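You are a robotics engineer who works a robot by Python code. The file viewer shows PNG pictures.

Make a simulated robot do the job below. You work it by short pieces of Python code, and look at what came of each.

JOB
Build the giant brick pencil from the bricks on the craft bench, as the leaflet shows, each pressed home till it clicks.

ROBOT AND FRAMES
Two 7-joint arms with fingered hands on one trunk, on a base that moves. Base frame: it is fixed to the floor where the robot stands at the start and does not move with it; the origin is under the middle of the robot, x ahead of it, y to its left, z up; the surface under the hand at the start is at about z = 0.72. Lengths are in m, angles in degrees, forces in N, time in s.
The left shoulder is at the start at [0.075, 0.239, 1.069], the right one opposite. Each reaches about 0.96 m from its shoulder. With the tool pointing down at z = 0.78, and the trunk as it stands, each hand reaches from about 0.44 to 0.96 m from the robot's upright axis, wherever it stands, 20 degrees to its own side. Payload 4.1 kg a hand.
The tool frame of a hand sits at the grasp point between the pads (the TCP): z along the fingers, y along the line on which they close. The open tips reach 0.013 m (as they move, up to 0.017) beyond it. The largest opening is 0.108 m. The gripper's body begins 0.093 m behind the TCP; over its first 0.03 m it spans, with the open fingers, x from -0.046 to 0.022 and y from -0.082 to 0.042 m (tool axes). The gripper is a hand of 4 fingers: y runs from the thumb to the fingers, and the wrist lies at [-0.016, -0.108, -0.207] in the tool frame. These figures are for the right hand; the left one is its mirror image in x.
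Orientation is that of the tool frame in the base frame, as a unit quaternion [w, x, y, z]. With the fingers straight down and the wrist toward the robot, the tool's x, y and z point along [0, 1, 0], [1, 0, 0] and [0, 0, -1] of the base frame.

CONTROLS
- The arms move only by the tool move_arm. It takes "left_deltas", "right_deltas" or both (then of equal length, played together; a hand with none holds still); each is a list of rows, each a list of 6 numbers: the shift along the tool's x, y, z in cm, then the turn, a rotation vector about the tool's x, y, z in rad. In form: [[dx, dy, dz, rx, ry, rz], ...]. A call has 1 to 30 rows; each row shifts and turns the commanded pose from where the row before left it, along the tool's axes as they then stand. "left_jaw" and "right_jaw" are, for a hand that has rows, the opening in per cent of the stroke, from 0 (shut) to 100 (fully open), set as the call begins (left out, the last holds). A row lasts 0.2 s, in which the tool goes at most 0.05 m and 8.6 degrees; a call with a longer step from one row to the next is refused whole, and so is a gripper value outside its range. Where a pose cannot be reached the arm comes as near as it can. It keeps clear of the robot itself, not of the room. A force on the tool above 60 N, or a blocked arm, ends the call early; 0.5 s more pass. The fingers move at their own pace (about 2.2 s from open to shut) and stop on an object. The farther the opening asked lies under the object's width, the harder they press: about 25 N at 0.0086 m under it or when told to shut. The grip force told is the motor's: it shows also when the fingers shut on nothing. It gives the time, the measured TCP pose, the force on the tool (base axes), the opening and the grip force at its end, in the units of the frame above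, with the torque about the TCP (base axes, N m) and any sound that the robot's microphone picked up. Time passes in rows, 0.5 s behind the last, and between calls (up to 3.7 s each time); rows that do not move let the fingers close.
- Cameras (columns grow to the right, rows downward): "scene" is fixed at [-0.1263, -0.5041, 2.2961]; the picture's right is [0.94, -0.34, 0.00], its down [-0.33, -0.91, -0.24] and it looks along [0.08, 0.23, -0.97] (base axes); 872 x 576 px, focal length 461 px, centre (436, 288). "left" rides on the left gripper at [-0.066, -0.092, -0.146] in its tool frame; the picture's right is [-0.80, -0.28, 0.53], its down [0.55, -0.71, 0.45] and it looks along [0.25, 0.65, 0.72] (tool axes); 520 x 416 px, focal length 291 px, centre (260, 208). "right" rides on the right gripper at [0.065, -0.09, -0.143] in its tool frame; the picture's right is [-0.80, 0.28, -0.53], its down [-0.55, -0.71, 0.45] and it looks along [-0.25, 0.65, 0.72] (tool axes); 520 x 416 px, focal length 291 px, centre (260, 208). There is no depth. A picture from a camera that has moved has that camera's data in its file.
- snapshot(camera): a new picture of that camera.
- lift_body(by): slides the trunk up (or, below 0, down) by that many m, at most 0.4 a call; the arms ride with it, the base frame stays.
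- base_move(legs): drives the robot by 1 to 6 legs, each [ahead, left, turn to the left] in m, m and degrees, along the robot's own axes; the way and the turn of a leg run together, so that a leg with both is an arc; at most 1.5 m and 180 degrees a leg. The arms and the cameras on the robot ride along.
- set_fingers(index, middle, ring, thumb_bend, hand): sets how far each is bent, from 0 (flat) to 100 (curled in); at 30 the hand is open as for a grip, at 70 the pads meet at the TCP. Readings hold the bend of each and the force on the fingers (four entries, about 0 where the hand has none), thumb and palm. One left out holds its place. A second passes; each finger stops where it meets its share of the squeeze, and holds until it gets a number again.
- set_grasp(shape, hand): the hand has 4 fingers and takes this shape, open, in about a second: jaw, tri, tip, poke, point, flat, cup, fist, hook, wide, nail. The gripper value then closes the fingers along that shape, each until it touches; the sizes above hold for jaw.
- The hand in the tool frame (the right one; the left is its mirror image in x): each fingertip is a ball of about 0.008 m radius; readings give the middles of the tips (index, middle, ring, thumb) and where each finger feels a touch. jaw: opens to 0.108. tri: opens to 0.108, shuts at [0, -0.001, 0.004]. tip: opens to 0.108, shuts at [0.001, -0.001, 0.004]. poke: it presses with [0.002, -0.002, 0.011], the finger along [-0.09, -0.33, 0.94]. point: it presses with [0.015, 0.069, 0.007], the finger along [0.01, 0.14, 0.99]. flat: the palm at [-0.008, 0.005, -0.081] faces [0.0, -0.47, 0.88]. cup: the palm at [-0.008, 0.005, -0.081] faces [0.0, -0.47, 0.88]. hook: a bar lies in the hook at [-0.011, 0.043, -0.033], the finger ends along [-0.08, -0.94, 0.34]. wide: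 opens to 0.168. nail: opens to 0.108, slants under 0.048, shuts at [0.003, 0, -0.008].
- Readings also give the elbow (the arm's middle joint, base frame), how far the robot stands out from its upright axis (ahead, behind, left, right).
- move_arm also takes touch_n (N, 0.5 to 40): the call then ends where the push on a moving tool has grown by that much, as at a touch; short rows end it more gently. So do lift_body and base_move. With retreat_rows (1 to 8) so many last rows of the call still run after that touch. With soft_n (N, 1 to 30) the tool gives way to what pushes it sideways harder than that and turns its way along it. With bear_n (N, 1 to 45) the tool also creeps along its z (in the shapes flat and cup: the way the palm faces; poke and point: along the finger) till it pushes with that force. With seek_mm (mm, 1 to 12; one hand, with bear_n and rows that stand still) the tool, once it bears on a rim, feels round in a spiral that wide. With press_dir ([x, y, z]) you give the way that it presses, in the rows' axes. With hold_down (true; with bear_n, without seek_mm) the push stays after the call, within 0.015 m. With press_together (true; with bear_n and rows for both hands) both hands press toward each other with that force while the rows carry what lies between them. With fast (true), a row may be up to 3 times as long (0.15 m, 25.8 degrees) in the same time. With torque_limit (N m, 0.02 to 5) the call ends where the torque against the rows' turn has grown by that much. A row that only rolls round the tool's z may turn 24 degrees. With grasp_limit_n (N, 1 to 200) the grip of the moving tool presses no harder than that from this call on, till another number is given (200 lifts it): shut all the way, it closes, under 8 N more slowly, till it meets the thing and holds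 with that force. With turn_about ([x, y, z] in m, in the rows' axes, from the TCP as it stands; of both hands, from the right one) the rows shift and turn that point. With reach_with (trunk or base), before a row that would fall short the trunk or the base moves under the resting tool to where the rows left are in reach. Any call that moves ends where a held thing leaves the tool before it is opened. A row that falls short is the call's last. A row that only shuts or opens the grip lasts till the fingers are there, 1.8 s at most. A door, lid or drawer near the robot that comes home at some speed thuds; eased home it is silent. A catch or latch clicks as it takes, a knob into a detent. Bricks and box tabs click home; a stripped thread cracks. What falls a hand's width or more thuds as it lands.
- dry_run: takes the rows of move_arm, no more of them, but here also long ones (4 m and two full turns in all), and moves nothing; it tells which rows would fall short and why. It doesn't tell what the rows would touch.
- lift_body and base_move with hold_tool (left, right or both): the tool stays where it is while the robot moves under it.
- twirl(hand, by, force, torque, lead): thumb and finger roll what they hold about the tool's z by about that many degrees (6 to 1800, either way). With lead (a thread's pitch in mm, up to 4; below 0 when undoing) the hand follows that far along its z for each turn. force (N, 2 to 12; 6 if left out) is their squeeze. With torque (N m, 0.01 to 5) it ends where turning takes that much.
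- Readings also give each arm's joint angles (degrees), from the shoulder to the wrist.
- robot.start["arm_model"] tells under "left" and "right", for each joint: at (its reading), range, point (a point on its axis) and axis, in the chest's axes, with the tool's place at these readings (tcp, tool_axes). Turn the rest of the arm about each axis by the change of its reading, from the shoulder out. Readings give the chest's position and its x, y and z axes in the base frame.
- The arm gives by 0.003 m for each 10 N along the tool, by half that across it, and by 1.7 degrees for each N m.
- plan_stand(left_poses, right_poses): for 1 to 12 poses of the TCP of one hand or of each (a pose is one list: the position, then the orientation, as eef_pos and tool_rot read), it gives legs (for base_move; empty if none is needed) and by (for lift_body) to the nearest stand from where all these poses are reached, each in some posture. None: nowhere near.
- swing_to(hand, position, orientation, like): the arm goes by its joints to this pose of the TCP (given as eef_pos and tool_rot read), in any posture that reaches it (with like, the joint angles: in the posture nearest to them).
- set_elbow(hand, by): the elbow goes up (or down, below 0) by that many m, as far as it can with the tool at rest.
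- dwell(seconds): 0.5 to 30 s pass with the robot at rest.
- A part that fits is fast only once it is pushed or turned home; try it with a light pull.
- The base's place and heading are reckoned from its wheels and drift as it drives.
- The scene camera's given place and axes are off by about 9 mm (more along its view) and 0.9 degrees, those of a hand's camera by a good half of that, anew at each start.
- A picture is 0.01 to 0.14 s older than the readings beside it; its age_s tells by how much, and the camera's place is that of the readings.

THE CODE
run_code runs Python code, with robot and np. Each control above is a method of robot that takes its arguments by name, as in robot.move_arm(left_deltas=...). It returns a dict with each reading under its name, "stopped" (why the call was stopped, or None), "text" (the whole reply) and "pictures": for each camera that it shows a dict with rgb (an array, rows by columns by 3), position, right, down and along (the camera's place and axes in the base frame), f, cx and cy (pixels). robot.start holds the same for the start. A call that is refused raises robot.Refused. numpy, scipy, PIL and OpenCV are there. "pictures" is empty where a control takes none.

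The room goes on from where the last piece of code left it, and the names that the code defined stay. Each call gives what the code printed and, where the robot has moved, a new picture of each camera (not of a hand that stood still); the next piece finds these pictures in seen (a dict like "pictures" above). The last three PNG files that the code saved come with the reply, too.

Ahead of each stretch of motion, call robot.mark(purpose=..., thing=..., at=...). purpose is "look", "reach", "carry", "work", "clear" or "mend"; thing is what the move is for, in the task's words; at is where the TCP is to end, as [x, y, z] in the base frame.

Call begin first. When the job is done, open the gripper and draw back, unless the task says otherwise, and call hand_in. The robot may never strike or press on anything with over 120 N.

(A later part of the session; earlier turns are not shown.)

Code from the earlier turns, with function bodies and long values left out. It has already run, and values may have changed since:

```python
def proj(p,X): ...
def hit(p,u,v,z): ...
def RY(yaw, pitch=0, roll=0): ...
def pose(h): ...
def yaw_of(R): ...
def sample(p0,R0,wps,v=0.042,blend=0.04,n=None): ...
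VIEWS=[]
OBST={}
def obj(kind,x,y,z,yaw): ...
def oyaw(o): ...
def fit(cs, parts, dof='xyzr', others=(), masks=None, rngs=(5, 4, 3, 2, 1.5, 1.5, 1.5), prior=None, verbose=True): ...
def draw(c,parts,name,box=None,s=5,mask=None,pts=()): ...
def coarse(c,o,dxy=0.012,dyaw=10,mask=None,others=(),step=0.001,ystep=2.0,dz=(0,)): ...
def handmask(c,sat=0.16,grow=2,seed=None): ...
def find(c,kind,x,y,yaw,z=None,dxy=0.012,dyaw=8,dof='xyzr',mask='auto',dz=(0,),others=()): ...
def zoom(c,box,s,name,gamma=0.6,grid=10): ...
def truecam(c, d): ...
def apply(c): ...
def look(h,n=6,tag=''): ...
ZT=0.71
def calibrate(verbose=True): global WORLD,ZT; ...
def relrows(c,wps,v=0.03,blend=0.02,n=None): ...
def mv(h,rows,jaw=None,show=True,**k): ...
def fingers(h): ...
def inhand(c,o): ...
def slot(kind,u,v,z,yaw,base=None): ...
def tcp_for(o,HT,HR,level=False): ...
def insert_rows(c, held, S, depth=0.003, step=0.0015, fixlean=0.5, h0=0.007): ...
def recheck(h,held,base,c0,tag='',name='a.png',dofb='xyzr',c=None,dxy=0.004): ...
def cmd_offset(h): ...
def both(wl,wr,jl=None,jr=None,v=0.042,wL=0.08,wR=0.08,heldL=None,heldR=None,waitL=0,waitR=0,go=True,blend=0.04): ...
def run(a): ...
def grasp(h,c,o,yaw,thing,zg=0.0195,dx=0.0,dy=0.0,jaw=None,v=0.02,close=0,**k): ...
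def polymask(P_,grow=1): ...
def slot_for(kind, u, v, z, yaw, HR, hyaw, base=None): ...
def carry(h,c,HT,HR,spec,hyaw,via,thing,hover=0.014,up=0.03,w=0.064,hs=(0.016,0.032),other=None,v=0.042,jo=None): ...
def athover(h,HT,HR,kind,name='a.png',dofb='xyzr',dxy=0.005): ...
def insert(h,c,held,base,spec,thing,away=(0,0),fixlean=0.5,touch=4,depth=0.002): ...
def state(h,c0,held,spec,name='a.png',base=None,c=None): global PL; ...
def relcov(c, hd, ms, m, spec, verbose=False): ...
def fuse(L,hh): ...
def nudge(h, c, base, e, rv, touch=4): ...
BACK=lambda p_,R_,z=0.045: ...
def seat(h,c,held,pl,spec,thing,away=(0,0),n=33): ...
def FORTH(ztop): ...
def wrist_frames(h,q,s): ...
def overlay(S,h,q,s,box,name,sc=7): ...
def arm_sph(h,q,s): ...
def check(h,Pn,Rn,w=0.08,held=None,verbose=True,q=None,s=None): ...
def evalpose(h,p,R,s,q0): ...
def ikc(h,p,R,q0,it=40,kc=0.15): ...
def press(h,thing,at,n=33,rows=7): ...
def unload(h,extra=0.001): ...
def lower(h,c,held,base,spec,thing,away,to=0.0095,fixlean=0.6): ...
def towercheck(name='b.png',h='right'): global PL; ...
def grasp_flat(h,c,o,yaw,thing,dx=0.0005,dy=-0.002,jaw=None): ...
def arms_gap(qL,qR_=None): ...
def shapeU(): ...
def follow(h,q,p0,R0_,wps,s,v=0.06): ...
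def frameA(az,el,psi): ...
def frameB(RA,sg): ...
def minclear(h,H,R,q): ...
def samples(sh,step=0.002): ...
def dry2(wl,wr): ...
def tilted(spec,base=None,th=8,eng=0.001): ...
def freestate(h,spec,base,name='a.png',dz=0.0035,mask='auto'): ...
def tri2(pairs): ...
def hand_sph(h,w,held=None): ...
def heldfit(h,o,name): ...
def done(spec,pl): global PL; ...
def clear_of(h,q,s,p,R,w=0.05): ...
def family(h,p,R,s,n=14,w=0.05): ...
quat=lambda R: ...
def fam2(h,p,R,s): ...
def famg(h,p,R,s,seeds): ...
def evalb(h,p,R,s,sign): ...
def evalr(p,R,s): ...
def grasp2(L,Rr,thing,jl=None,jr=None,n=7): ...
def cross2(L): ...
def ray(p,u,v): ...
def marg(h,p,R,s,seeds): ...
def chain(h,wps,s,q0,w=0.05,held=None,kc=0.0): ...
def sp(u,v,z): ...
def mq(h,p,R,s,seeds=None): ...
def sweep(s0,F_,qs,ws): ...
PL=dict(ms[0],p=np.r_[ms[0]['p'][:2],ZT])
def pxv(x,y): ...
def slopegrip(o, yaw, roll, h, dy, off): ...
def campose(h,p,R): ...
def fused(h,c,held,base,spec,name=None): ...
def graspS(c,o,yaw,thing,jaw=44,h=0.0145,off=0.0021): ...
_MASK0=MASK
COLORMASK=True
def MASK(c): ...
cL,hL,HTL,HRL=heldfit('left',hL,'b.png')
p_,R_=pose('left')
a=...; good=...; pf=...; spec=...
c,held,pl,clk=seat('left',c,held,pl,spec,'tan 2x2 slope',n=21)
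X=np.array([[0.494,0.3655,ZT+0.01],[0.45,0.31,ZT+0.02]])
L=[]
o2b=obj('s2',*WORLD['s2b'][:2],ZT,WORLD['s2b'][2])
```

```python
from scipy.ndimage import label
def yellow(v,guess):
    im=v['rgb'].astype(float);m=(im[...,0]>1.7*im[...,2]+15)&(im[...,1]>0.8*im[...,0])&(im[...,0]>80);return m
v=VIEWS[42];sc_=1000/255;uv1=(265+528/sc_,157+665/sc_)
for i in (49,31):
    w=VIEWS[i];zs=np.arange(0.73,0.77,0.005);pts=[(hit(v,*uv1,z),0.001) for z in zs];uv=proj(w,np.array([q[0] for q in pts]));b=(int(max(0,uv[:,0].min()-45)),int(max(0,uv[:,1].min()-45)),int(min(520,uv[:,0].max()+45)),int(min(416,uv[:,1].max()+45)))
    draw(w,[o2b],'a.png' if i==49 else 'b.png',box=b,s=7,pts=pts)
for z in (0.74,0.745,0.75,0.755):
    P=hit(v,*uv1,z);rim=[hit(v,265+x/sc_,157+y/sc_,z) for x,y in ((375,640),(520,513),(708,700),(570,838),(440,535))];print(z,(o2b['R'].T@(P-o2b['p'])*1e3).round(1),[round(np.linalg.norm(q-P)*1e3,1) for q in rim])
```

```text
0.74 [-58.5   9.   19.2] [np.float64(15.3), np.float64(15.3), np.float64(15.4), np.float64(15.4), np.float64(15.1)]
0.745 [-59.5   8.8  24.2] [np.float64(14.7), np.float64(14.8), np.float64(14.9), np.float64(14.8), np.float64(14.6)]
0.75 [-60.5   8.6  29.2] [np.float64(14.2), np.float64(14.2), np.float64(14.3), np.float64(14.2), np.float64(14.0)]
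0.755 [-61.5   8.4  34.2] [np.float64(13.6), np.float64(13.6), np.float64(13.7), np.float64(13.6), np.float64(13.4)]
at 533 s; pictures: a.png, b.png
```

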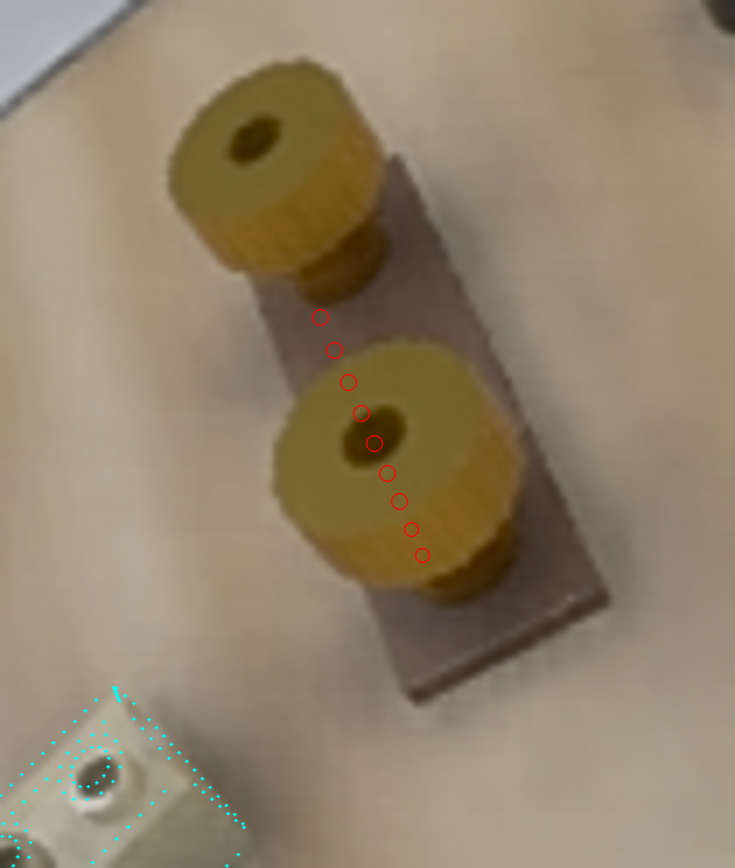

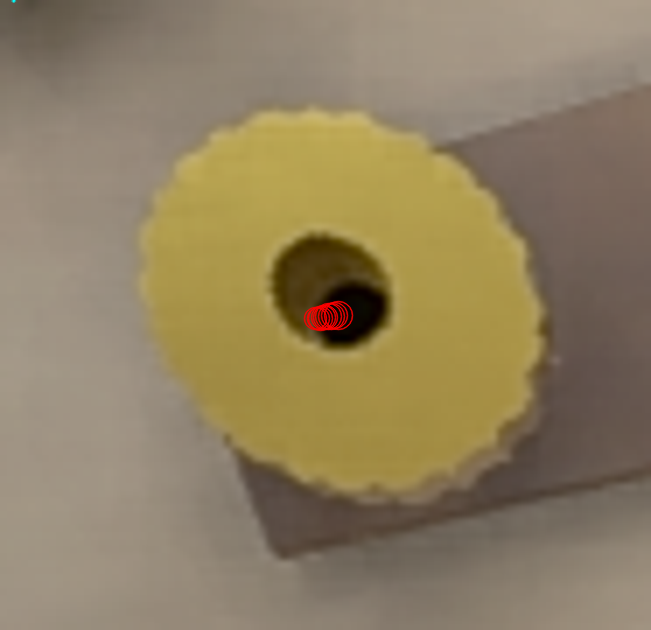

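```python
ids=[v['id'] for v in VIEWS if v['tag']=='down'][-1:],[v['id'] for v in VIEWS if v['tag']=='hover'][-1:]
print(ids,[ (VIEWS[i[0]]['w'],VIEWS[i[0]]['tips'][3]) for i in ids])
zoom(VIEWS[ids[0][0]],(150,240,310,380),6,'a.png',grid=10);zoom(VIEWS[ids[1][0]],(150,240,310,380),6,'b.png',grid=10)
```

```text
([207], [210]) [(0.0477, array([ 0.0028, -0.0325,  0.0034])), (0.0245, array([ 0.0008, -0.0221,  0.0022]))]
at 533 s; pictures: a.png, b.png
```

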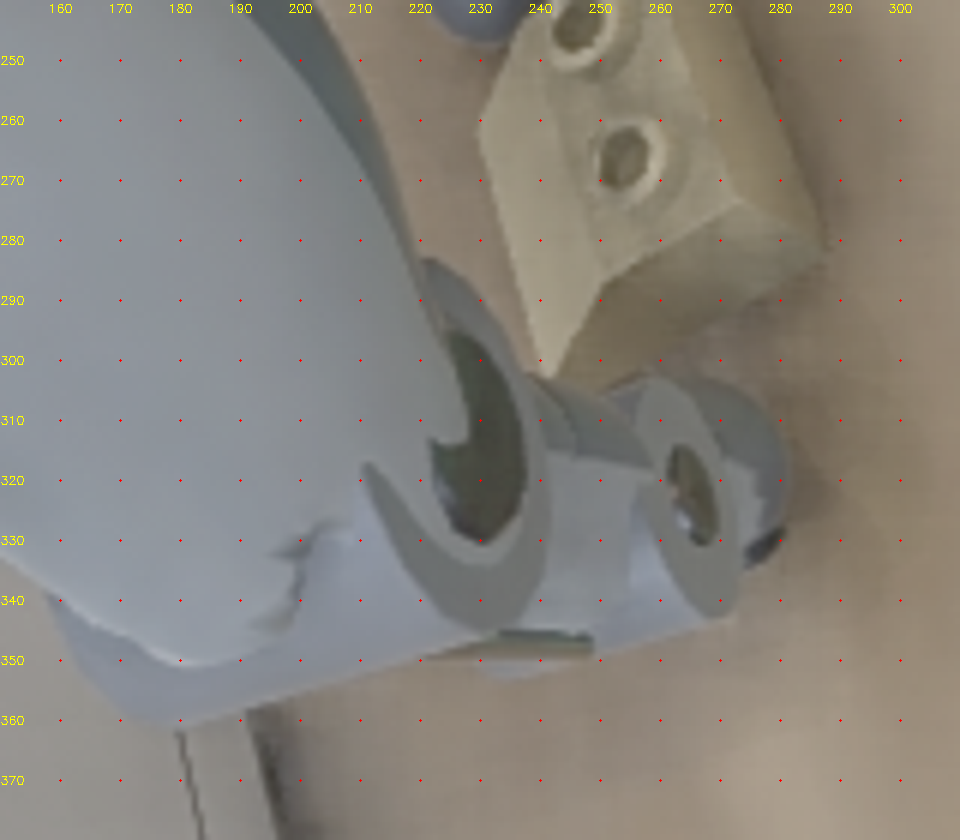

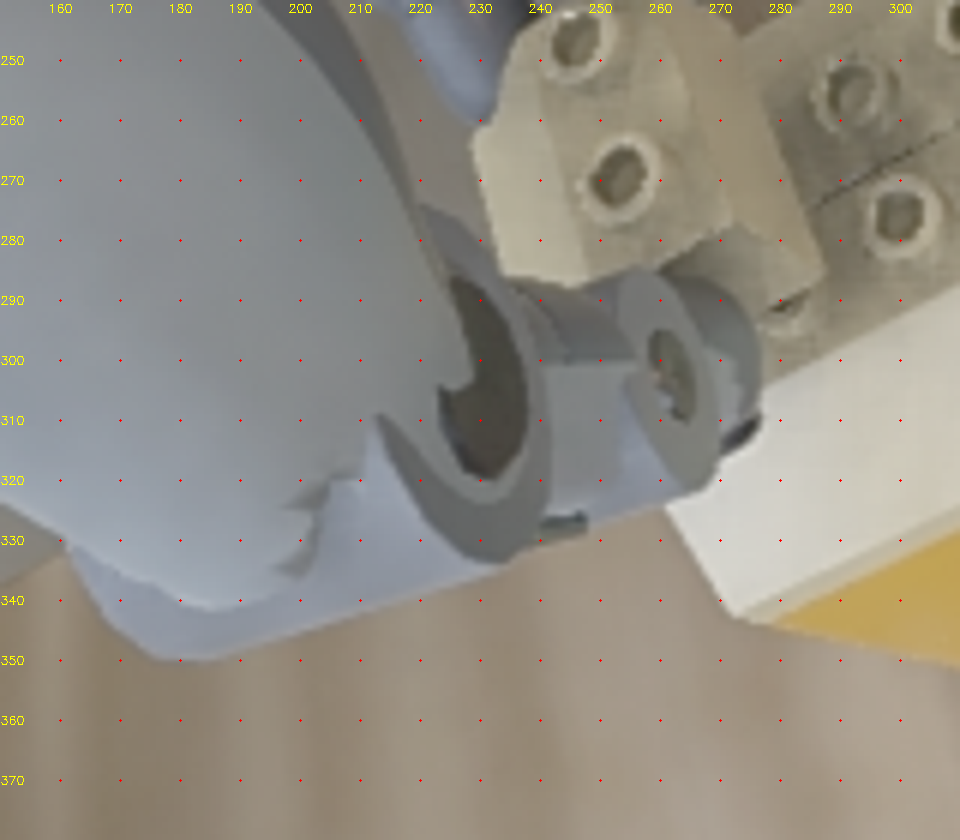

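```python
def toolray(v,u_,v_):
    d=v['along']+v['right']*(u_-v['cx'])/v['f']+v['down']*(v_-v['cy'])/v['f'];return v['Rc'].T@(v['position']-v['pc']),v['Rc'].T@d
for i,pts in ((207,{'ipc':(265,323),'ipo':(269,343),'ipi':(260,303),'mpc':(228,312),'mpo':(231,345)}),(210,{'ipc':(262,302.5),'ipo':(266,322),'ipi':(257,284),'mpc':(228,302),'mpo':(232,333)})):
    v=VIEWS[i];print(i,v['tips'][3])
    for k,q in pts.items():
        o,d=toolray(v,*q);print('  ',k,[((o+d*(x-o[0])/d[0])*1e3).round(1).tolist() for x in (-0.010,-0.007,-0.004)])
```

```text
207 [ 0.0028 -0.0325  0.0034]
   ipc [[-10.0, -45.1, -24.6], [-7.0, -42.7, -18.5], [-4.0, -40.3, -12.5]]
   ipo [[-10.0, -54.2, -26.6], [-7.0, -52.2, -20.7], [-4.0, -50.3, -14.7]]
   ipi [[-10.0, -35.2, -23.3], [-7.0, -32.3, -17.2], [-4.0, -29.4, -11.1]]
   mpc [[-10.0, -45.2, -51.5], [-7.0, -42.8, -46.9], [-4.0, -40.4, -42.2]]
   mpo [[-10.0, -57.8, -54.4], [-7.0, -56.0, -49.9], [-4.0, -54.3, -45.4]]
210 [ 0.0008 -0.0221  0.0022]
   ipc [[-10.0, -34.4, -21.1], [-7.0, -31.5, -14.9], [-4.0, -28.5, -8.7]]
   ipo [[-10.0, -44.5, -23.3], [-7.0, -42.0, -17.2], [-4.0, -39.6, -11.1]]
   ipi [[-10.0, -24.1, -20.1], [-7.0, -20.6, -13.8], [-4.0, -17.1, -7.5]]
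   mpc [[-10.0, -40.7, -49.9], [-7.0, -38.1, -45.2], [-4.0, -35.5, -40.5]]
   mpo [[-10.0, -53.3, -52.1], [-7.0, -51.3, -47.5], [-4.0, -49.4, -42.9]]
at 533 s; pictures: none, as the robot has not moved
```

```python
robot.mark(purpose='clear',thing='tan 2x2 slope',at=list(pose('left')[0]+[0,0,0.05]))
unload('left');p_,R_=pose('left')
nut=o2b['p']+o2b['R']@[-0.0607,0.0086,0];OBST['spools']=(0.452,0.285,0.02,0.752);OBST['nut']=(nut[0],nut[1],0.0142,0.751)
def grip2b(o):
    Rg=RY(oyaw(o),4.5,0);return o['p']+o['R']@[0.0025,0.0021,0.0156],Rg
gL,RL=grip2b(o2b)
wl=[(p_+[0,0,0.05],R_),((0.555,-0.17,0.93),RY(-68)),((0.47,0.05,0.915),RY(-36)),((0.44,0.23,0.885),RY(10,2)),(gL+[-0.01,-0.015,0.095],RL),(gL+[0,0,0.05],RL)]
a,good=both(wl,None,jl=38,wL=0.042,waitL=2,blend=0.04);print(good)
check('left',[gL+[0,0,z] for z in (0.04,0.02,0)],[RL]*3,0.041,q=check.q)
```

```text
unload 0.0094
left t 533.8 p [ 0.6101 -0.2833  0.8808] yaw -72.4 tilt [-0.2 -0.5] F [0.9, -1.6, 3.2] M [-0.01, 0.0, 0.01] w 0.0253 g 25.5 stop None ["left joints allow a turn about the tool's z of: [170.0, -120.0]"]
   q [62.4, 21.2, -85.2, 103.4, 60.5, -44.1, 2.5] elbow [0.4116, 0.1106, 1.1541] chest [0.1236, -0.3112, 1.3097]
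left rows 23 margin (11, 9) q [ 21.  61. -51.  89.  30. -44.  62.] {'hand-pencil': (0.047, 16, 1), 'hand-tower': (-0.008, 0, 5), 'hand-spools': (0.053, 22, 13), 'hand-nut': (0.031, 22, 13)}
rows 25 dry: every row is in reach
True
left rows 3 margin (57, 0) q [ 20.  56. -52.  80.  27. -39.  61.] {'hand-spools': (0.037, 2, 14), 'hand-nut': (0.005, 2, 14)}
at 534 s; pictures: scene
```

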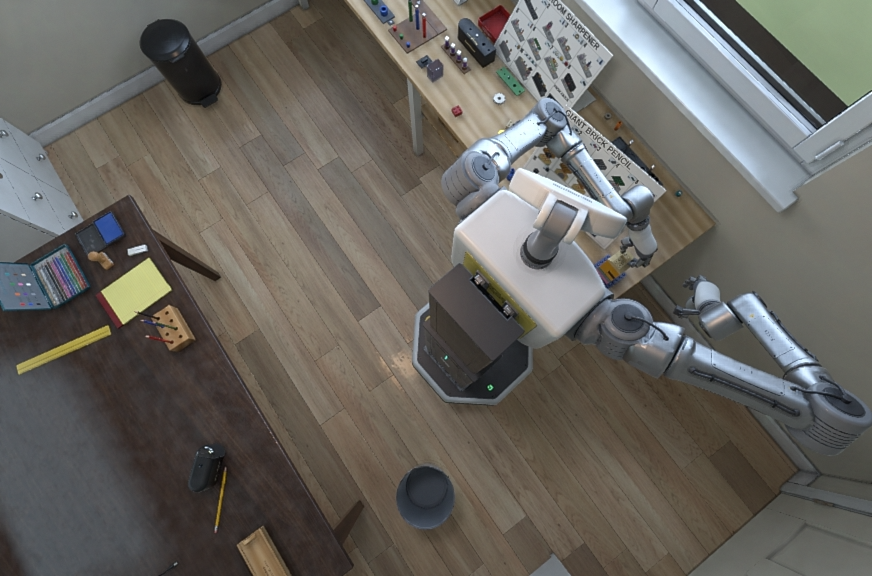

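```python
wl=[(p_+[0,0,0.065],R_),((0.555,-0.17,0.935),RY(-68)),((0.47,0.05,0.915),RY(-36)),((0.44,0.23,0.885),RY(10,2)),(gL+[-0.01,-0.015,0.095],RL),(gL+[0,0,0.05],RL)]
Pn,Rn=sample(p_,R_,wl,0.042,0.03);print(((Pn[:5]-p_)*1e3).round(0).tolist())
a,good=both(wl,None,jl=38,wL=0.042,waitL=2,blend=0.03)
if good:
    robot.mark(purpose='reach',thing='tan 2x2 slope',at=list(gL));r=run(a);fingers('left')
    cL=look('left',8,'s2b');o2b=find(cL,'s2',*WORLD['s2b'],dof='xyr');q=fit(cL,o2b,'xyzr',masks=handmask(cL),rngs=(2,1.5,1.5));draw(cL,[o2b],'a.png',mask=handmask(cL),s=8)
    cr,ms=towercheck('b.png')
```

```text
[[-0.0, 0.0, 17.0], [-1.0, 2.0, 49.0], [-17.0, 35.0, 62.0], [-35.0, 72.0, 58.0], [-53.0, 109.0, 55.0]]
left rows 23 margin (11, 10) q [ 21.  61. -51.  89.  30. -44.  62.] {'hand-pencil': (0.048, 16, 1), 'hand-tower': (-0.007, 0, 5), 'hand-spools': (0.053, 22, 13), 'hand-nut': (0.031, 22, 13)}
rows 25 dry: every row is in reach
left t 540.1 p [0.4961 0.3712 0.7885] yaw 36.6 tilt [4.8 0.1] F [-0.6, 0.8, 1.2] M [-0.03, 0.0, 0.02] w 0.0405 g 0.0 stop None ["left joints allow a turn about the tool's z of: [30.0, -130.0]"]
   q [22.8, 62.5, -53.7, 88.4, 30.4, -42.8, 64.2] elbow [0.1004, 0.2847, 1.1394] chest [0.122, -0.3091, 1.3082]
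    {'bend': [55.0, 54.0, 95.0, 56.0], 'finger forces': [0.0, 0.0, 0.1, 0.0, 0.0, 0.0], 'fingertips': [[-0.0093, 0.0283, 0.0043], [0.0094, 0.0288, 0.0051], [0.0272, -0.0071, -0.0599], [0.0023, -0.0296, 0.003]], 'touch': [[-0.0086, 0.0137, 0.0042], [0.0092, 0.0151, 0.0031], None, [0.0011, -0.0175, 0.002]]}
s2 [0.4945 0.3666 0.7208] yaw 36.23 lean [0. 0.] inl 137/150 rms 0.21 sd [0.06 0.07 0.3 ]
s2 [0.4944 0.3663 0.7216] yaw 36.28 lean [0. 0.] inl 137/148 rms 0.20 sd [0.08 0.3  0.62 0.29]
p66 [ 0.5952 -0.286   0.7221] yaw 16.20 lean [0. 0.] inl 1497/1716 rms 0.29 sd [0.03 0.1  0.15 0.05]
at 540 s; pictures: scene, left, a.png, b.png
```

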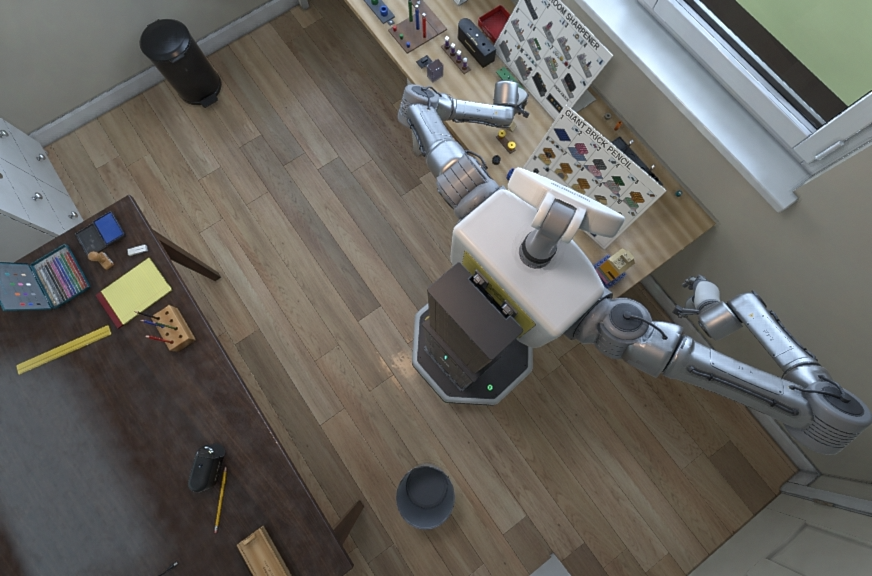

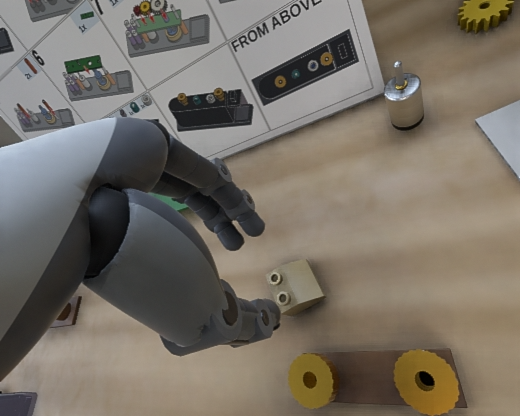

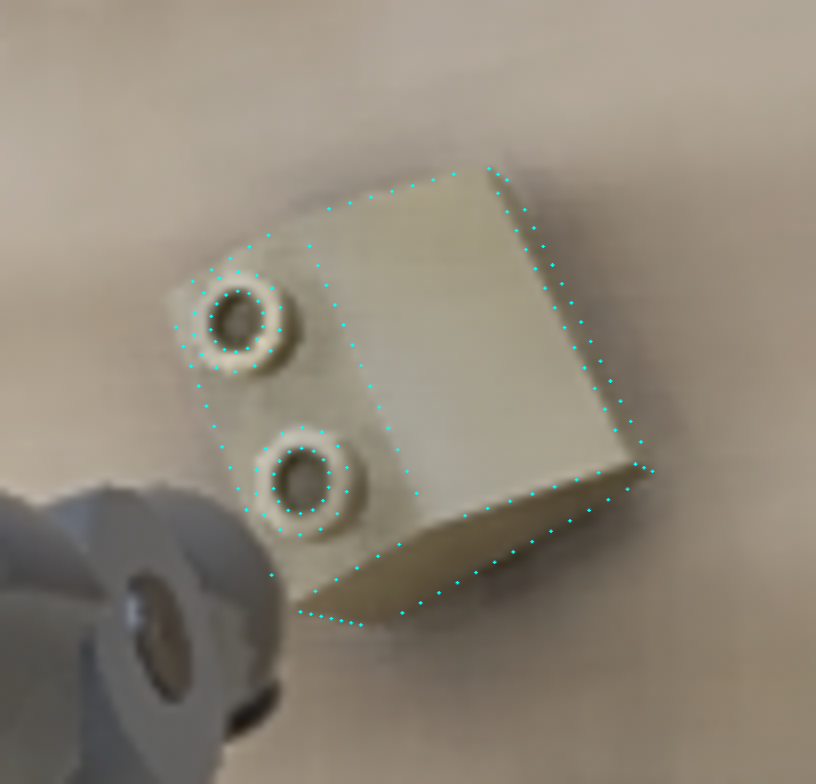

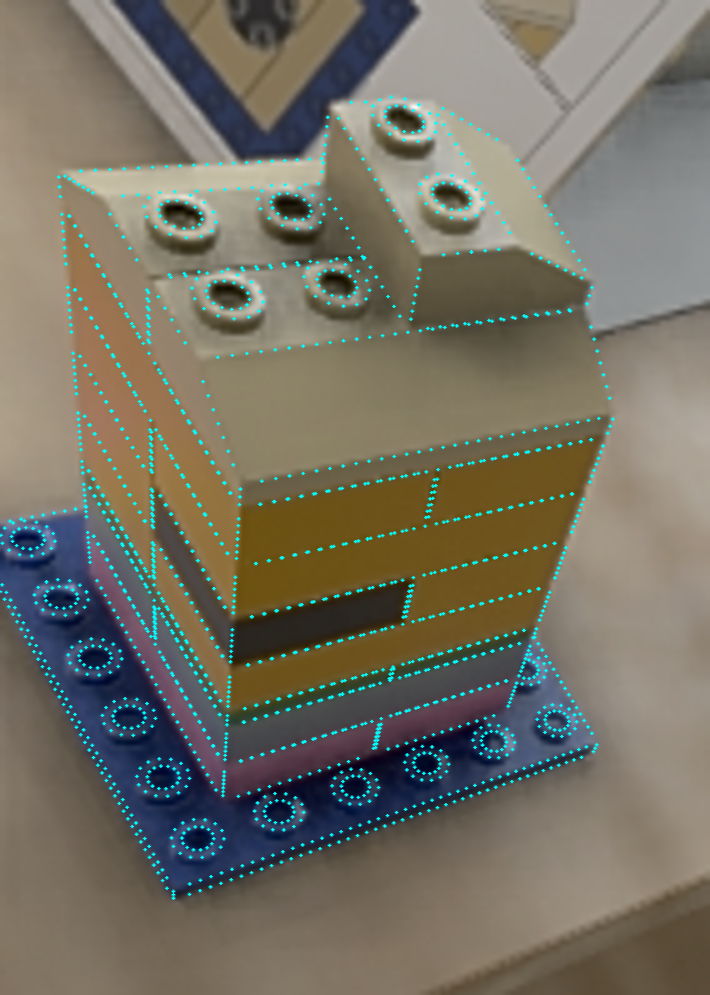

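```python
print('nut',o2b['R'].T@(hit(cL,310,379.5,0.751)-o2b['p']))
g,Rg=grip2b(o2b);robot.mark(purpose='reach',thing='tan 2x2 slope',at=list(g))
r=mv('left',relrows(cL,[(g+[0,0,0.035],Rg),(g,Rg)],blend=0.008,n=8),touch_n=3);fingers('left')
c2=look('left',6,'down');m=handmask(c2);q=fit(c2,coarse(c2,o2b,0.004,3,m,step=0.0005,ystep=1),'xyr',masks=m,rngs=(2,1.5,1.5));draw(c2,[q],'a.png',mask=m,s=8)
T=(((c2['tips']@c2['Rc'].T+c2['pc'])-q['p'])@q['R']*1e3)[[0,1,3]];print(T.round(1).tolist())
lo=T[:2,1].min();hi=T[:2,1].max();zl=T[np.argmin(T[:2,1]),2];edge=-15.75+max(0,zl-7)*15.75/12.2;print('margins',round(lo-edge,1),round(15.75-hi,1))
if min(lo-edge,15.75-hi)>1.8 and T[2,2]<17 and max(r['left_finger forces'])<1.5:
    r=mv('left',[[0]*6],jaw=0);fingers('left');cL,hL,HTL,HRL=heldfit('left',q,'a.png')
```

```text
nut [-0.06056111  0.00867327  0.03016922]
left t 542.7 p [0.4958 0.3693 0.735 ] yaw 36.1 tilt [4.2 0.2] F [-0.7, 0.9, 0.3] M [0.01, 0.0, 0.0] w 0.0405 g 0.0 stop None ["left joints allow a turn about the tool's z of: [30.0, -120.0]"]
   q [21.7, 57.0, -55.2, 79.9, 25.9, -37.0, 64.6] elbow [0.1139, 0.2649, 1.1069] chest [0.122, -0.3092, 1.3081]
    {'bend': [55.0, 54.0, 95.0, 56.0], 'finger forces': [0.0, 0.0, 0.1, 0.1, 0.0, 0.0], 'fingertips': [[-0.0093, 0.0283, 0.0043], [0.0094, 0.0288, 0.0051], [0.0272, -0.0071, -0.0599], [0.0023, -0.0296, 0.003]], 'touch': [[-0.0086, 0.0137, 0.0042], [0.0092, 0.0151, 0.0031], None, [0.0011, -0.0175, 0.002]]}
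s2 [0.494  0.3678 0.7208] yaw 36.23 lean [0. 0.] inl 119/128 rms 0.26 sd [0.06 0.07 0.26]
[[30.3, -7.6, 8.1], [30.8, 11.1, 7.3], [-27.3, 4.1, 13.6]]
margins 6.8 4.7
left t 543.8 p [0.4957 0.3694 0.7353] yaw 36.1 tilt [4.2 0.2] F [-0.2, 0.5, -0.8] M [-0.01, 0.0, -0.03] w 0.0269 g 25.2 stop None ["left joints allow a turn about the tool's z of: [30.0, -120.0]"]
   q [21.7, 57.0, -55.2, 80.0, 25.9, -37.0, 64.6] elbow [0.1088, 0.2646, 1.1075] chest [0.122, -0.3092, 1.3081]
    {'bend': [60.0, 60.0, 96.0, 59.0], 'finger forces': [5.9, 7.6, 0.0, 0.0, 13.5, 0.0], 'fingertips': [[-0.009, 0.0213, 0.0042], [0.01, 0.0208, 0.0039], [0.0265, -0.0066, -0.0617], [0.0013, -0.0213, 0.0031]], 'touch': [[-0.0084, 0.0166, 0.0044], [0.009, 0.0158, 0.0048], None, [0.0004, -0.0154, 0.003]]}
s2 [0.4948 0.3684 0.7211] yaw 38.40 lean [1.7  0.46] inl 95/105 rms 0.21 sd [0.11 0.41 0.57 0.63 0.63 0.4 ]
  in hand [-1.9 -0.4 14.5] z axis [-0.5  -2.53] x axis angle 87.69
at 544 s; pictures: scene, left, a.png
```

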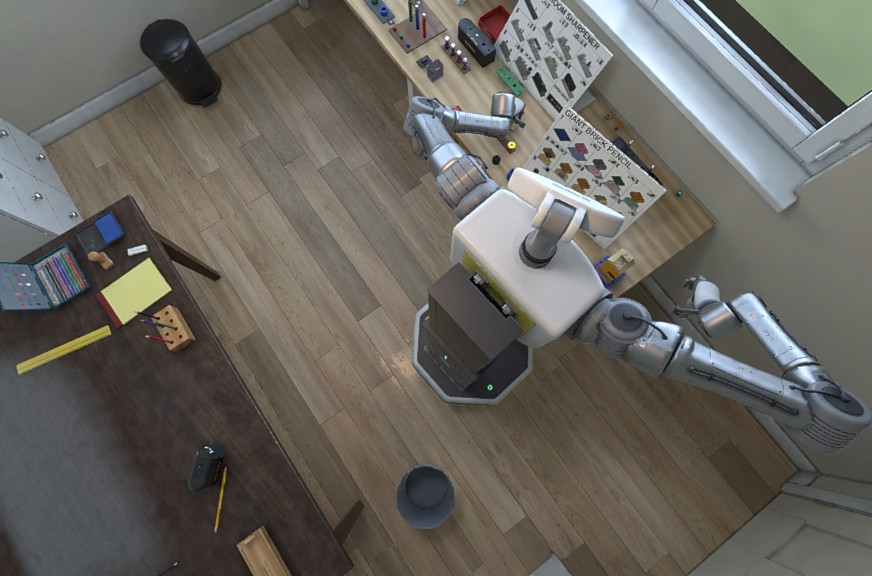

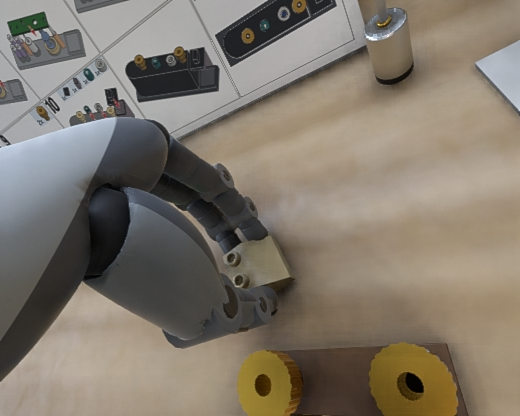

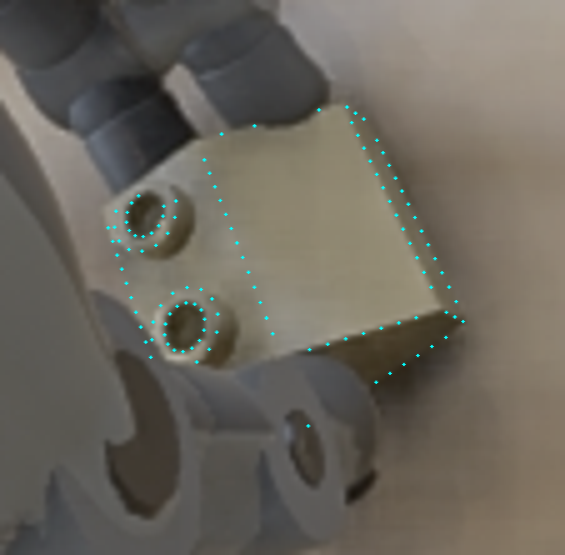

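```python
cL,hL,HTL,HRL=heldfit('left',hL,'b.png')
p_,R_=pose('left');spec=('s2',-0.016,0,0.1472,-90);S=slot(*spec)
pf,Rf=tcp_for(S,HTL,HRL);Rf=RY(yaw_of(Rf),3);pf=S['p']-Rf@HTL;hov=pf+PL['R']@[-0.002,0,0.030];print(pf,yaw_of(Rf))
wl=[(p_+[0,0,0.06],R_),((0.445,0.24,0.88),RY(8,3)),((0.47,0.05,0.915),RY(-38,3)),((0.55,-0.17,0.945),Rf),(hov+[0,0,0.03],Rf),(hov,Rf)]
a,good=both(wl,None,wL=0.032,heldL=(0.016,0.016),blend=0.03)
if good:
    robot.mark(purpose='carry',thing='tan 2x2 slope',at=list(pf));r=run(a);fingers('left')
    c,held,pl=athover('left',HTL,HRL,'s2');_=fused('left',c,held,pl,spec,'b.png')
```

```text
s2 [0.4948 0.3684 0.7211] yaw 38.40 lean [1.71 0.44] inl 94/106 rms 0.19 sd [0.11 0.39 0.55 0.62 0.62 0.39]
  in hand [-1.9 -0.4 14.5] z axis [-0.53 -2.53] x axis angle 87.69
[ 0.58194334 -0.29112821  0.88244697] -76.12897956693067
left rows 23 margin (11, 13) q [ 63.  21. -82. 110.  61. -53.   3.] {'hand-pencil': (0.046, 6, 1), 'hand-tower': (0.001, 22, 25), 'hand-spools': (0.044, 0, 14), 'hand-nut': (0.017, 0, 13)}
rows 23 dry: every row is in reach
left t 548.9 p [ 0.5772 -0.2909  0.9138] yaw -76.1 tilt [3.1 0.3] F [0.6, -0.9, -0.3] M [0.0, 0.0, 0.0] w 0.0242 g 25.0 stop None ["left joints allow a turn about the tool's z of: [180.0, -100.0]"]
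   q [64.4, 21.6, -84.1, 110.8, 59.9, -51.5, 5.2] elbow [0.419, 0.1171, 1.1647] chest [0.1239, -0.3106, 1.3097]
    {'bend': [61.0, 60.0, 100.0, 60.0], 'finger forces': [10.6, 12.8, 0.1, 0.0, 23.5, 0.0], 'fingertips': [[-0.0093, 0.0212, 0.004], [0.0079, 0.0204, 0.0045], [0.0269, -0.005, -0.0707], [0.0013, -0.0213, 0.0031]], 'touch': [[-0.0095, 0.0161, 0.0039], [0.0082, 0.0154, 0.0053], None, [0.0007, -0.0162, 0.0031]]}
s2 [ 0.5747 -0.2898  0.8993] yaw -75.51 lean [ 0.88 -0.15] inl 102/109 rms 0.22 sd [0.4  0.29 0.65 0.63 0.61 0.4 ]
  in hand [-2.2 -0.  14.8] z axis [ 1.11 -2.78] x axis angle 89.16
p66 [ 0.5949 -0.2832  0.7211] yaw 16.02 lean [0. 0.] inl 1147/1351 rms 0.27 sd [0.07 0.04 0.22 0.05]
  rel to base mm [-21.2  -0.8 178.2] yaw -91.53 pc [ 0.577  -0.2902  0.9141]
  fused off slot mm [-5.24 -0.45 31.83] deg [ 0.3  0.3 -1.3] [[-4.9, -0.9, 31.0], [-4.5, -0.5, 32.3]]
at 549 s; pictures: scene, left, a.png, b.png
```

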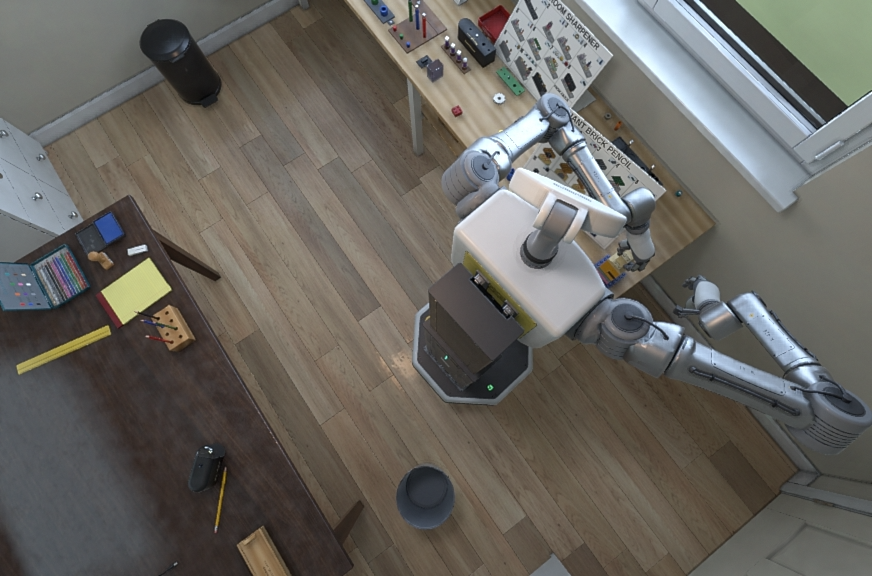

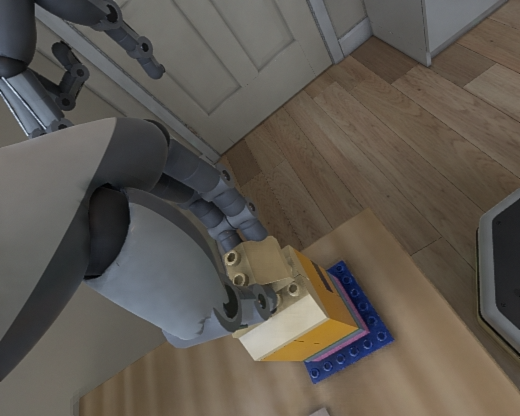

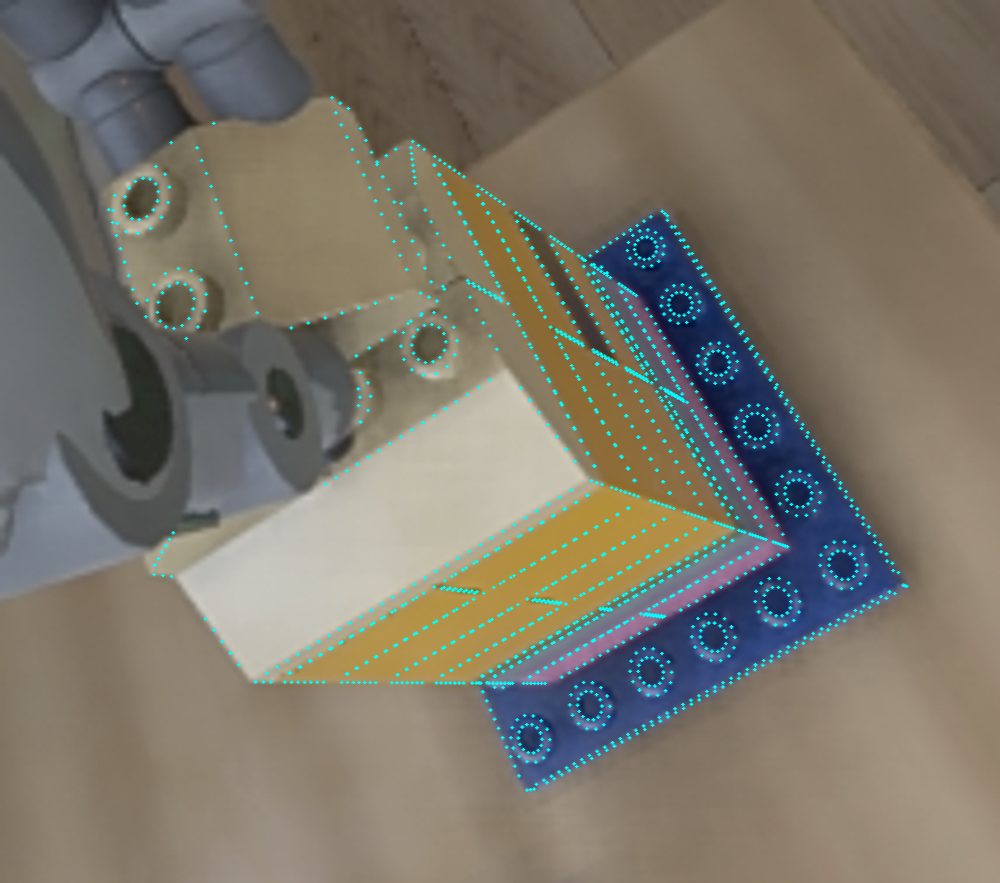

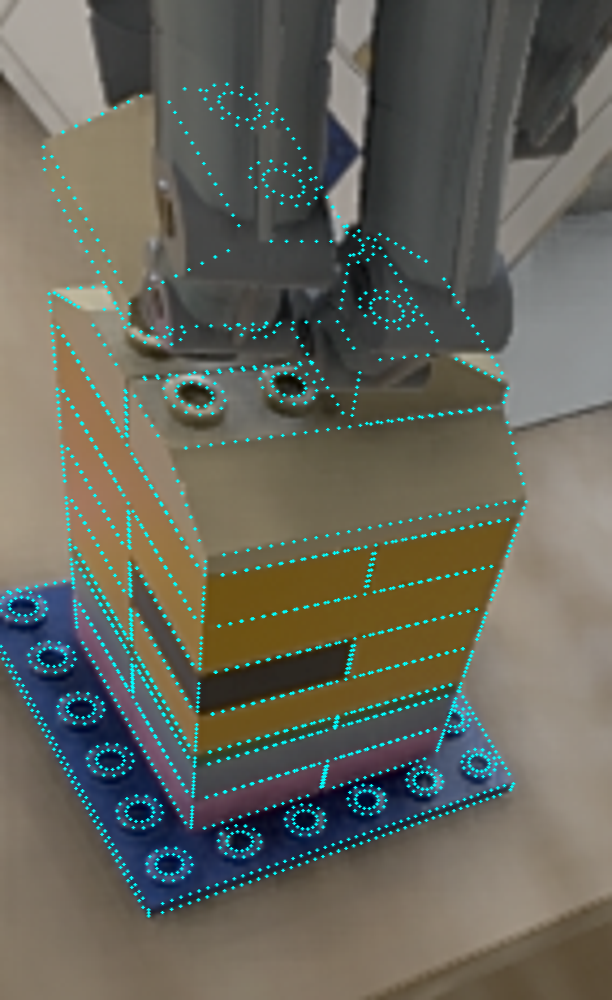

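```python
c,held,pl,r=lower('left',c,held,pl,spec,'tan 2x2 slope',(-0.0022,0));fingers('left')
_=fused('left',c,held,pl,spec,'b.png')
```

```text
left t 551.2 p [ 0.5801 -0.2882  0.8929] yaw -74.8 tilt [2.8 0.6] F [0.2, 0.5, -0.1] M [0.02, 0.02, 0.0] w 0.0242 g 24.8 stop None ["left joints allow a turn about the tool's z of: [180.0, -110.0]"]
   q [62.0, 21.2, -85.0, 109.1, 56.6, -50.3, 5.8] elbow [0.409, 0.1117, 1.1511] chest [0.1239, -0.311, 1.3096]
s2 [ 0.5771 -0.2885  0.8778] yaw -73.70 lean [ 0.23 -0.22] inl 105/112 rms 0.20 sd [0.34 0.24 0.54 0.63 0.56 0.38]
  in hand [-2.   0.1 15.1] z axis [ 0.74 -2.61] x axis angle 89.07
p66 [ 0.5945 -0.284   0.7216] yaw 16.30 lean [0. 0.] inl 1140/1303 rms 0.27 sd [0.06 0.04 0.19 0.04]
  off slot mm [-2.   0.5  9. ] deg [0.3 0.2 0. ] pc [ 0.579  -0.2887  0.8928]
    {'bend': [61.0, 60.0, 100.0, 60.0], 'finger forces': [10.6, 12.8, 0.0, 0.0, 23.4, 0.0], 'fingertips': [[-0.0093, 0.0212, 0.004], [0.0079, 0.0204, 0.0045], [0.0269, -0.005, -0.0707], [0.0013, -0.0213, 0.0031]], 'touch': [[-0.0084, 0.0158, 0.0047], [0.0079, 0.0158, 0.005], None, [0.0011, -0.0162, 0.003]]}
  fused off slot mm [-2.5   1.45 10.36] deg [ 0.8 -0.3  0.5] [[-1.9, 0.4, 9.0], [-3.1, 0.5, 11.3]]
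at 551 s; pictures: scene, left, a.png, b.png
```

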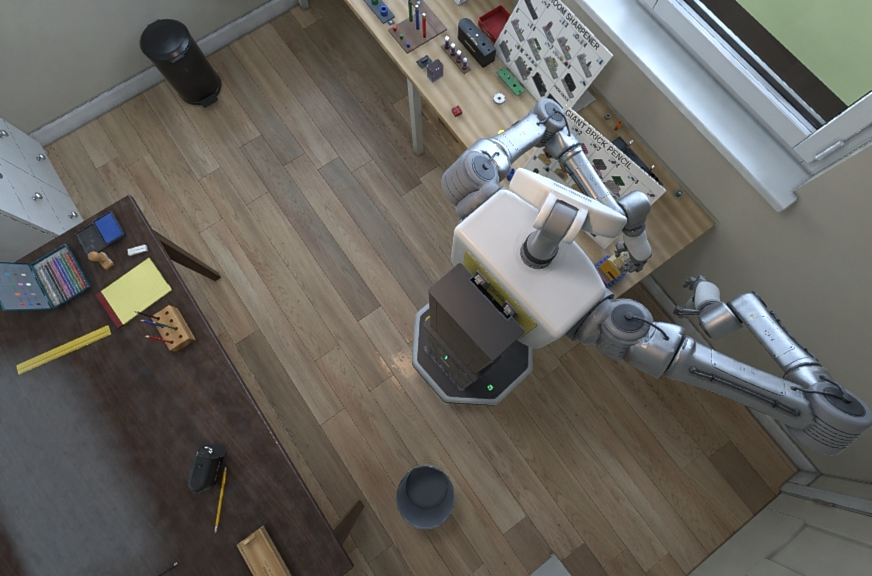

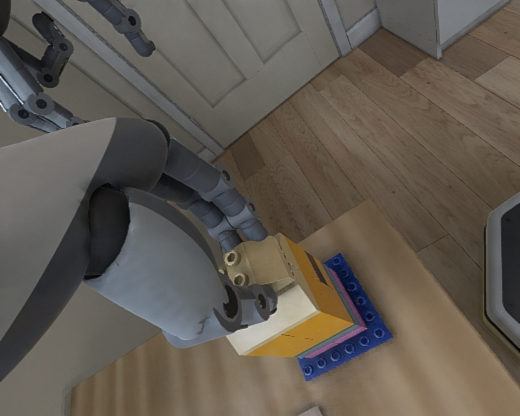

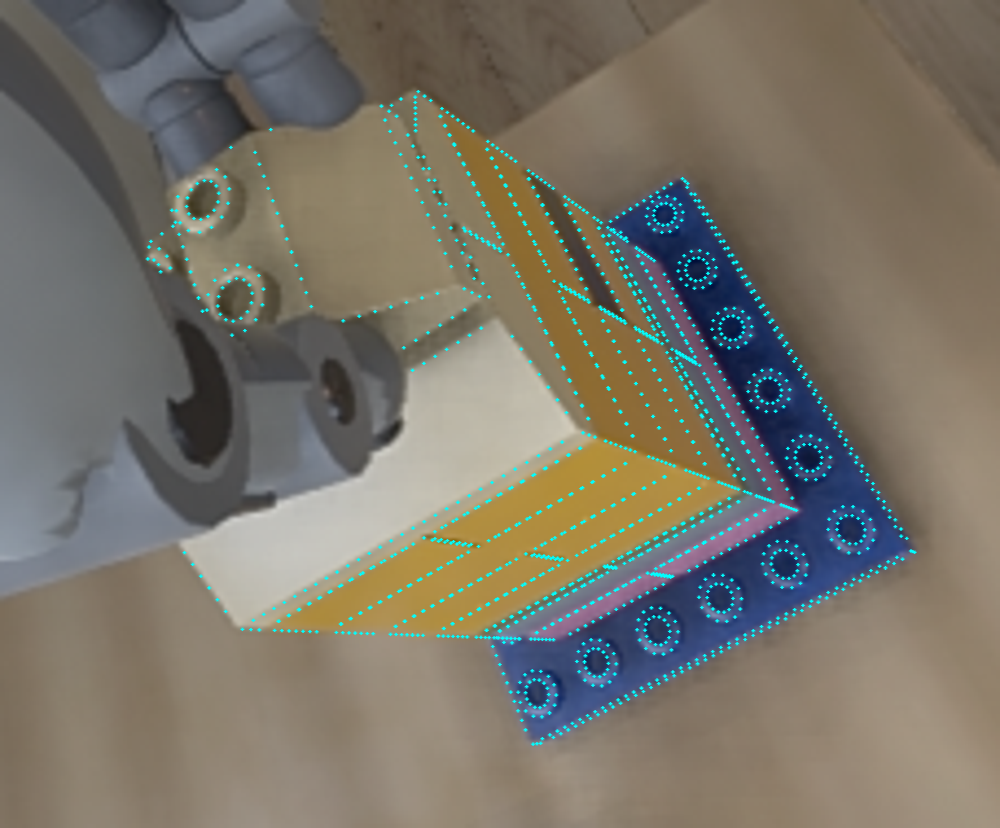

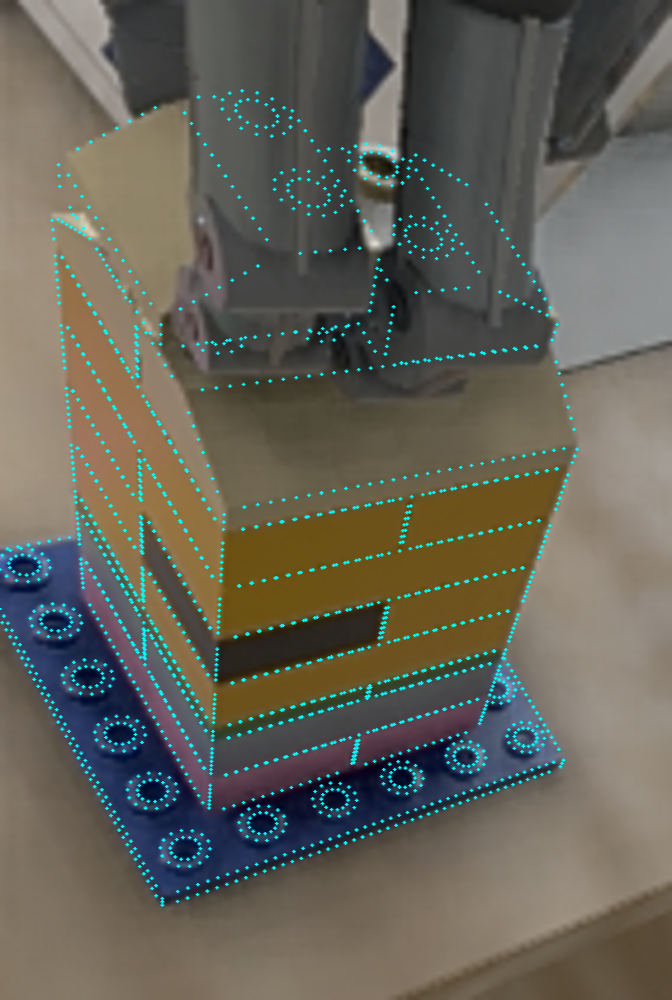

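```python
SIDE=False
c,held,pl,clk=seat('left',c,held,pl,spec,'tan 2x2 slope',n=21);print(clk)
```

```text
fused off slot mm [-1.98  0.5   8.98] deg [0.3 0.2 0. ] [[-1.9, 0.4, 9.0]]
  correction mm [ 2.   0.1 -9. ] deg [-0.11 -0.12 -0.  ]
left t 553.7 p [ 0.5827 -0.29    0.8856] yaw -74.8 tilt [2.8 0.6] F [0.5, -0.2, -0.2] M [0.01, 0.01, -0.04] w 0.0243 g 24.7 stop stopped in row 9 (left hand): the force on the tool changed by as much as was asked; the commanded pose now lies on the row's line, as far along as the tool got ["left joints allow a turn about the tool's z of: [180.0, -110.0]", "stopped in row 9 (left hand): the force on the tool changed by as much as was asked; the commanded pose now lies on the row's line, as far along as the tool got"]
   q [62.1, 20.9, -86.0, 108.0, 56.6, -49.1, 5.6] elbow [0.4098, 0.111, 1.1478] chest [0.1239, -0.3113, 1.3096]
s2 [ 0.5793 -0.2889  0.8707] yaw -74.04 lean [ 0.55 -0.12] inl 102/111 rms 0.21 sd [0.35 0.24 0.55 0.66 0.56 0.41]
  in hand [-2.  -0.2 14.9] z axis [ 1.16 -2.59] x axis angle 89.43
p66 [ 0.5942 -0.2839  0.7214] yaw 16.07 lean [0. 0.] inl 1115/1270 rms 0.26 sd [0.06 0.04 0.2  0.04]
  off slot mm [ 0.4 -0.7  2.1] deg [ 0.3  0.5 -0.1] pc [ 0.5814 -0.2893  0.8857]
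  fused off slot mm [ 0.35 -0.72  2.1 ] deg [ 0.3  0.5 -0.1] [[0.5, -0.8, 2.1]]
left t 555.6 p [ 0.582  -0.2905  0.8813] yaw -74.9 tilt [2.7 0.8] F [-5.0, 2.0, 20.4] M [0.01, 0.0, -0.08] w 0.0258 g 24.8 stop None ["left joints allow a turn about the tool's z of: [180.0, -110.0]", 'heard: click']
   q [61.8, 20.5, -86.2, 107.0, 56.6, -48.5, 4.8] elbow [0.4118, 0.1095, 1.1452] chest [0.1211, -0.3117, 1.3094]
    {'bend': [62.0, 62.0, 100.0, 59.0], 'finger forces': [11.1, 13.3, 0.0, 0.1, 27.5, 0.1], 'fingertips': [[-0.0093, 0.0203, 0.0034], [0.0098, 0.0193, 0.0035], [0.0269, -0.005, -0.0707], [0.0006, -0.0223, 0.0034]], 'touch': [[-0.0092, 0.0151, 0.0037], [0.0092, 0.015, 0.0037], None, [0.0011, -0.017, 0.0023]]}
s2 [ 0.5793 -0.2896  0.8666] yaw -74.11 lean [-0.22  0.68] inl 90/100 rms 0.20 sd [0.44 0.3  0.67 0.77 0.61 0.44]
  in hand [-1.8 -0.9 13.4] z axis [ 0.79 -3.35] x axis angle 89.24
p66 [ 0.5938 -0.2843  0.7207] yaw 16.05 lean [0. 0.] inl 1094/1273 rms 0.27 sd [0.06 0.04 0.18 0.04]
  off slot mm [ 0.6 -1.1 -1.3] deg [-0.7 -0.  -0.2] pc [ 0.5811 -0.2906  0.88  ]
True
at 556 s; pictures: scene, left, a.png
```

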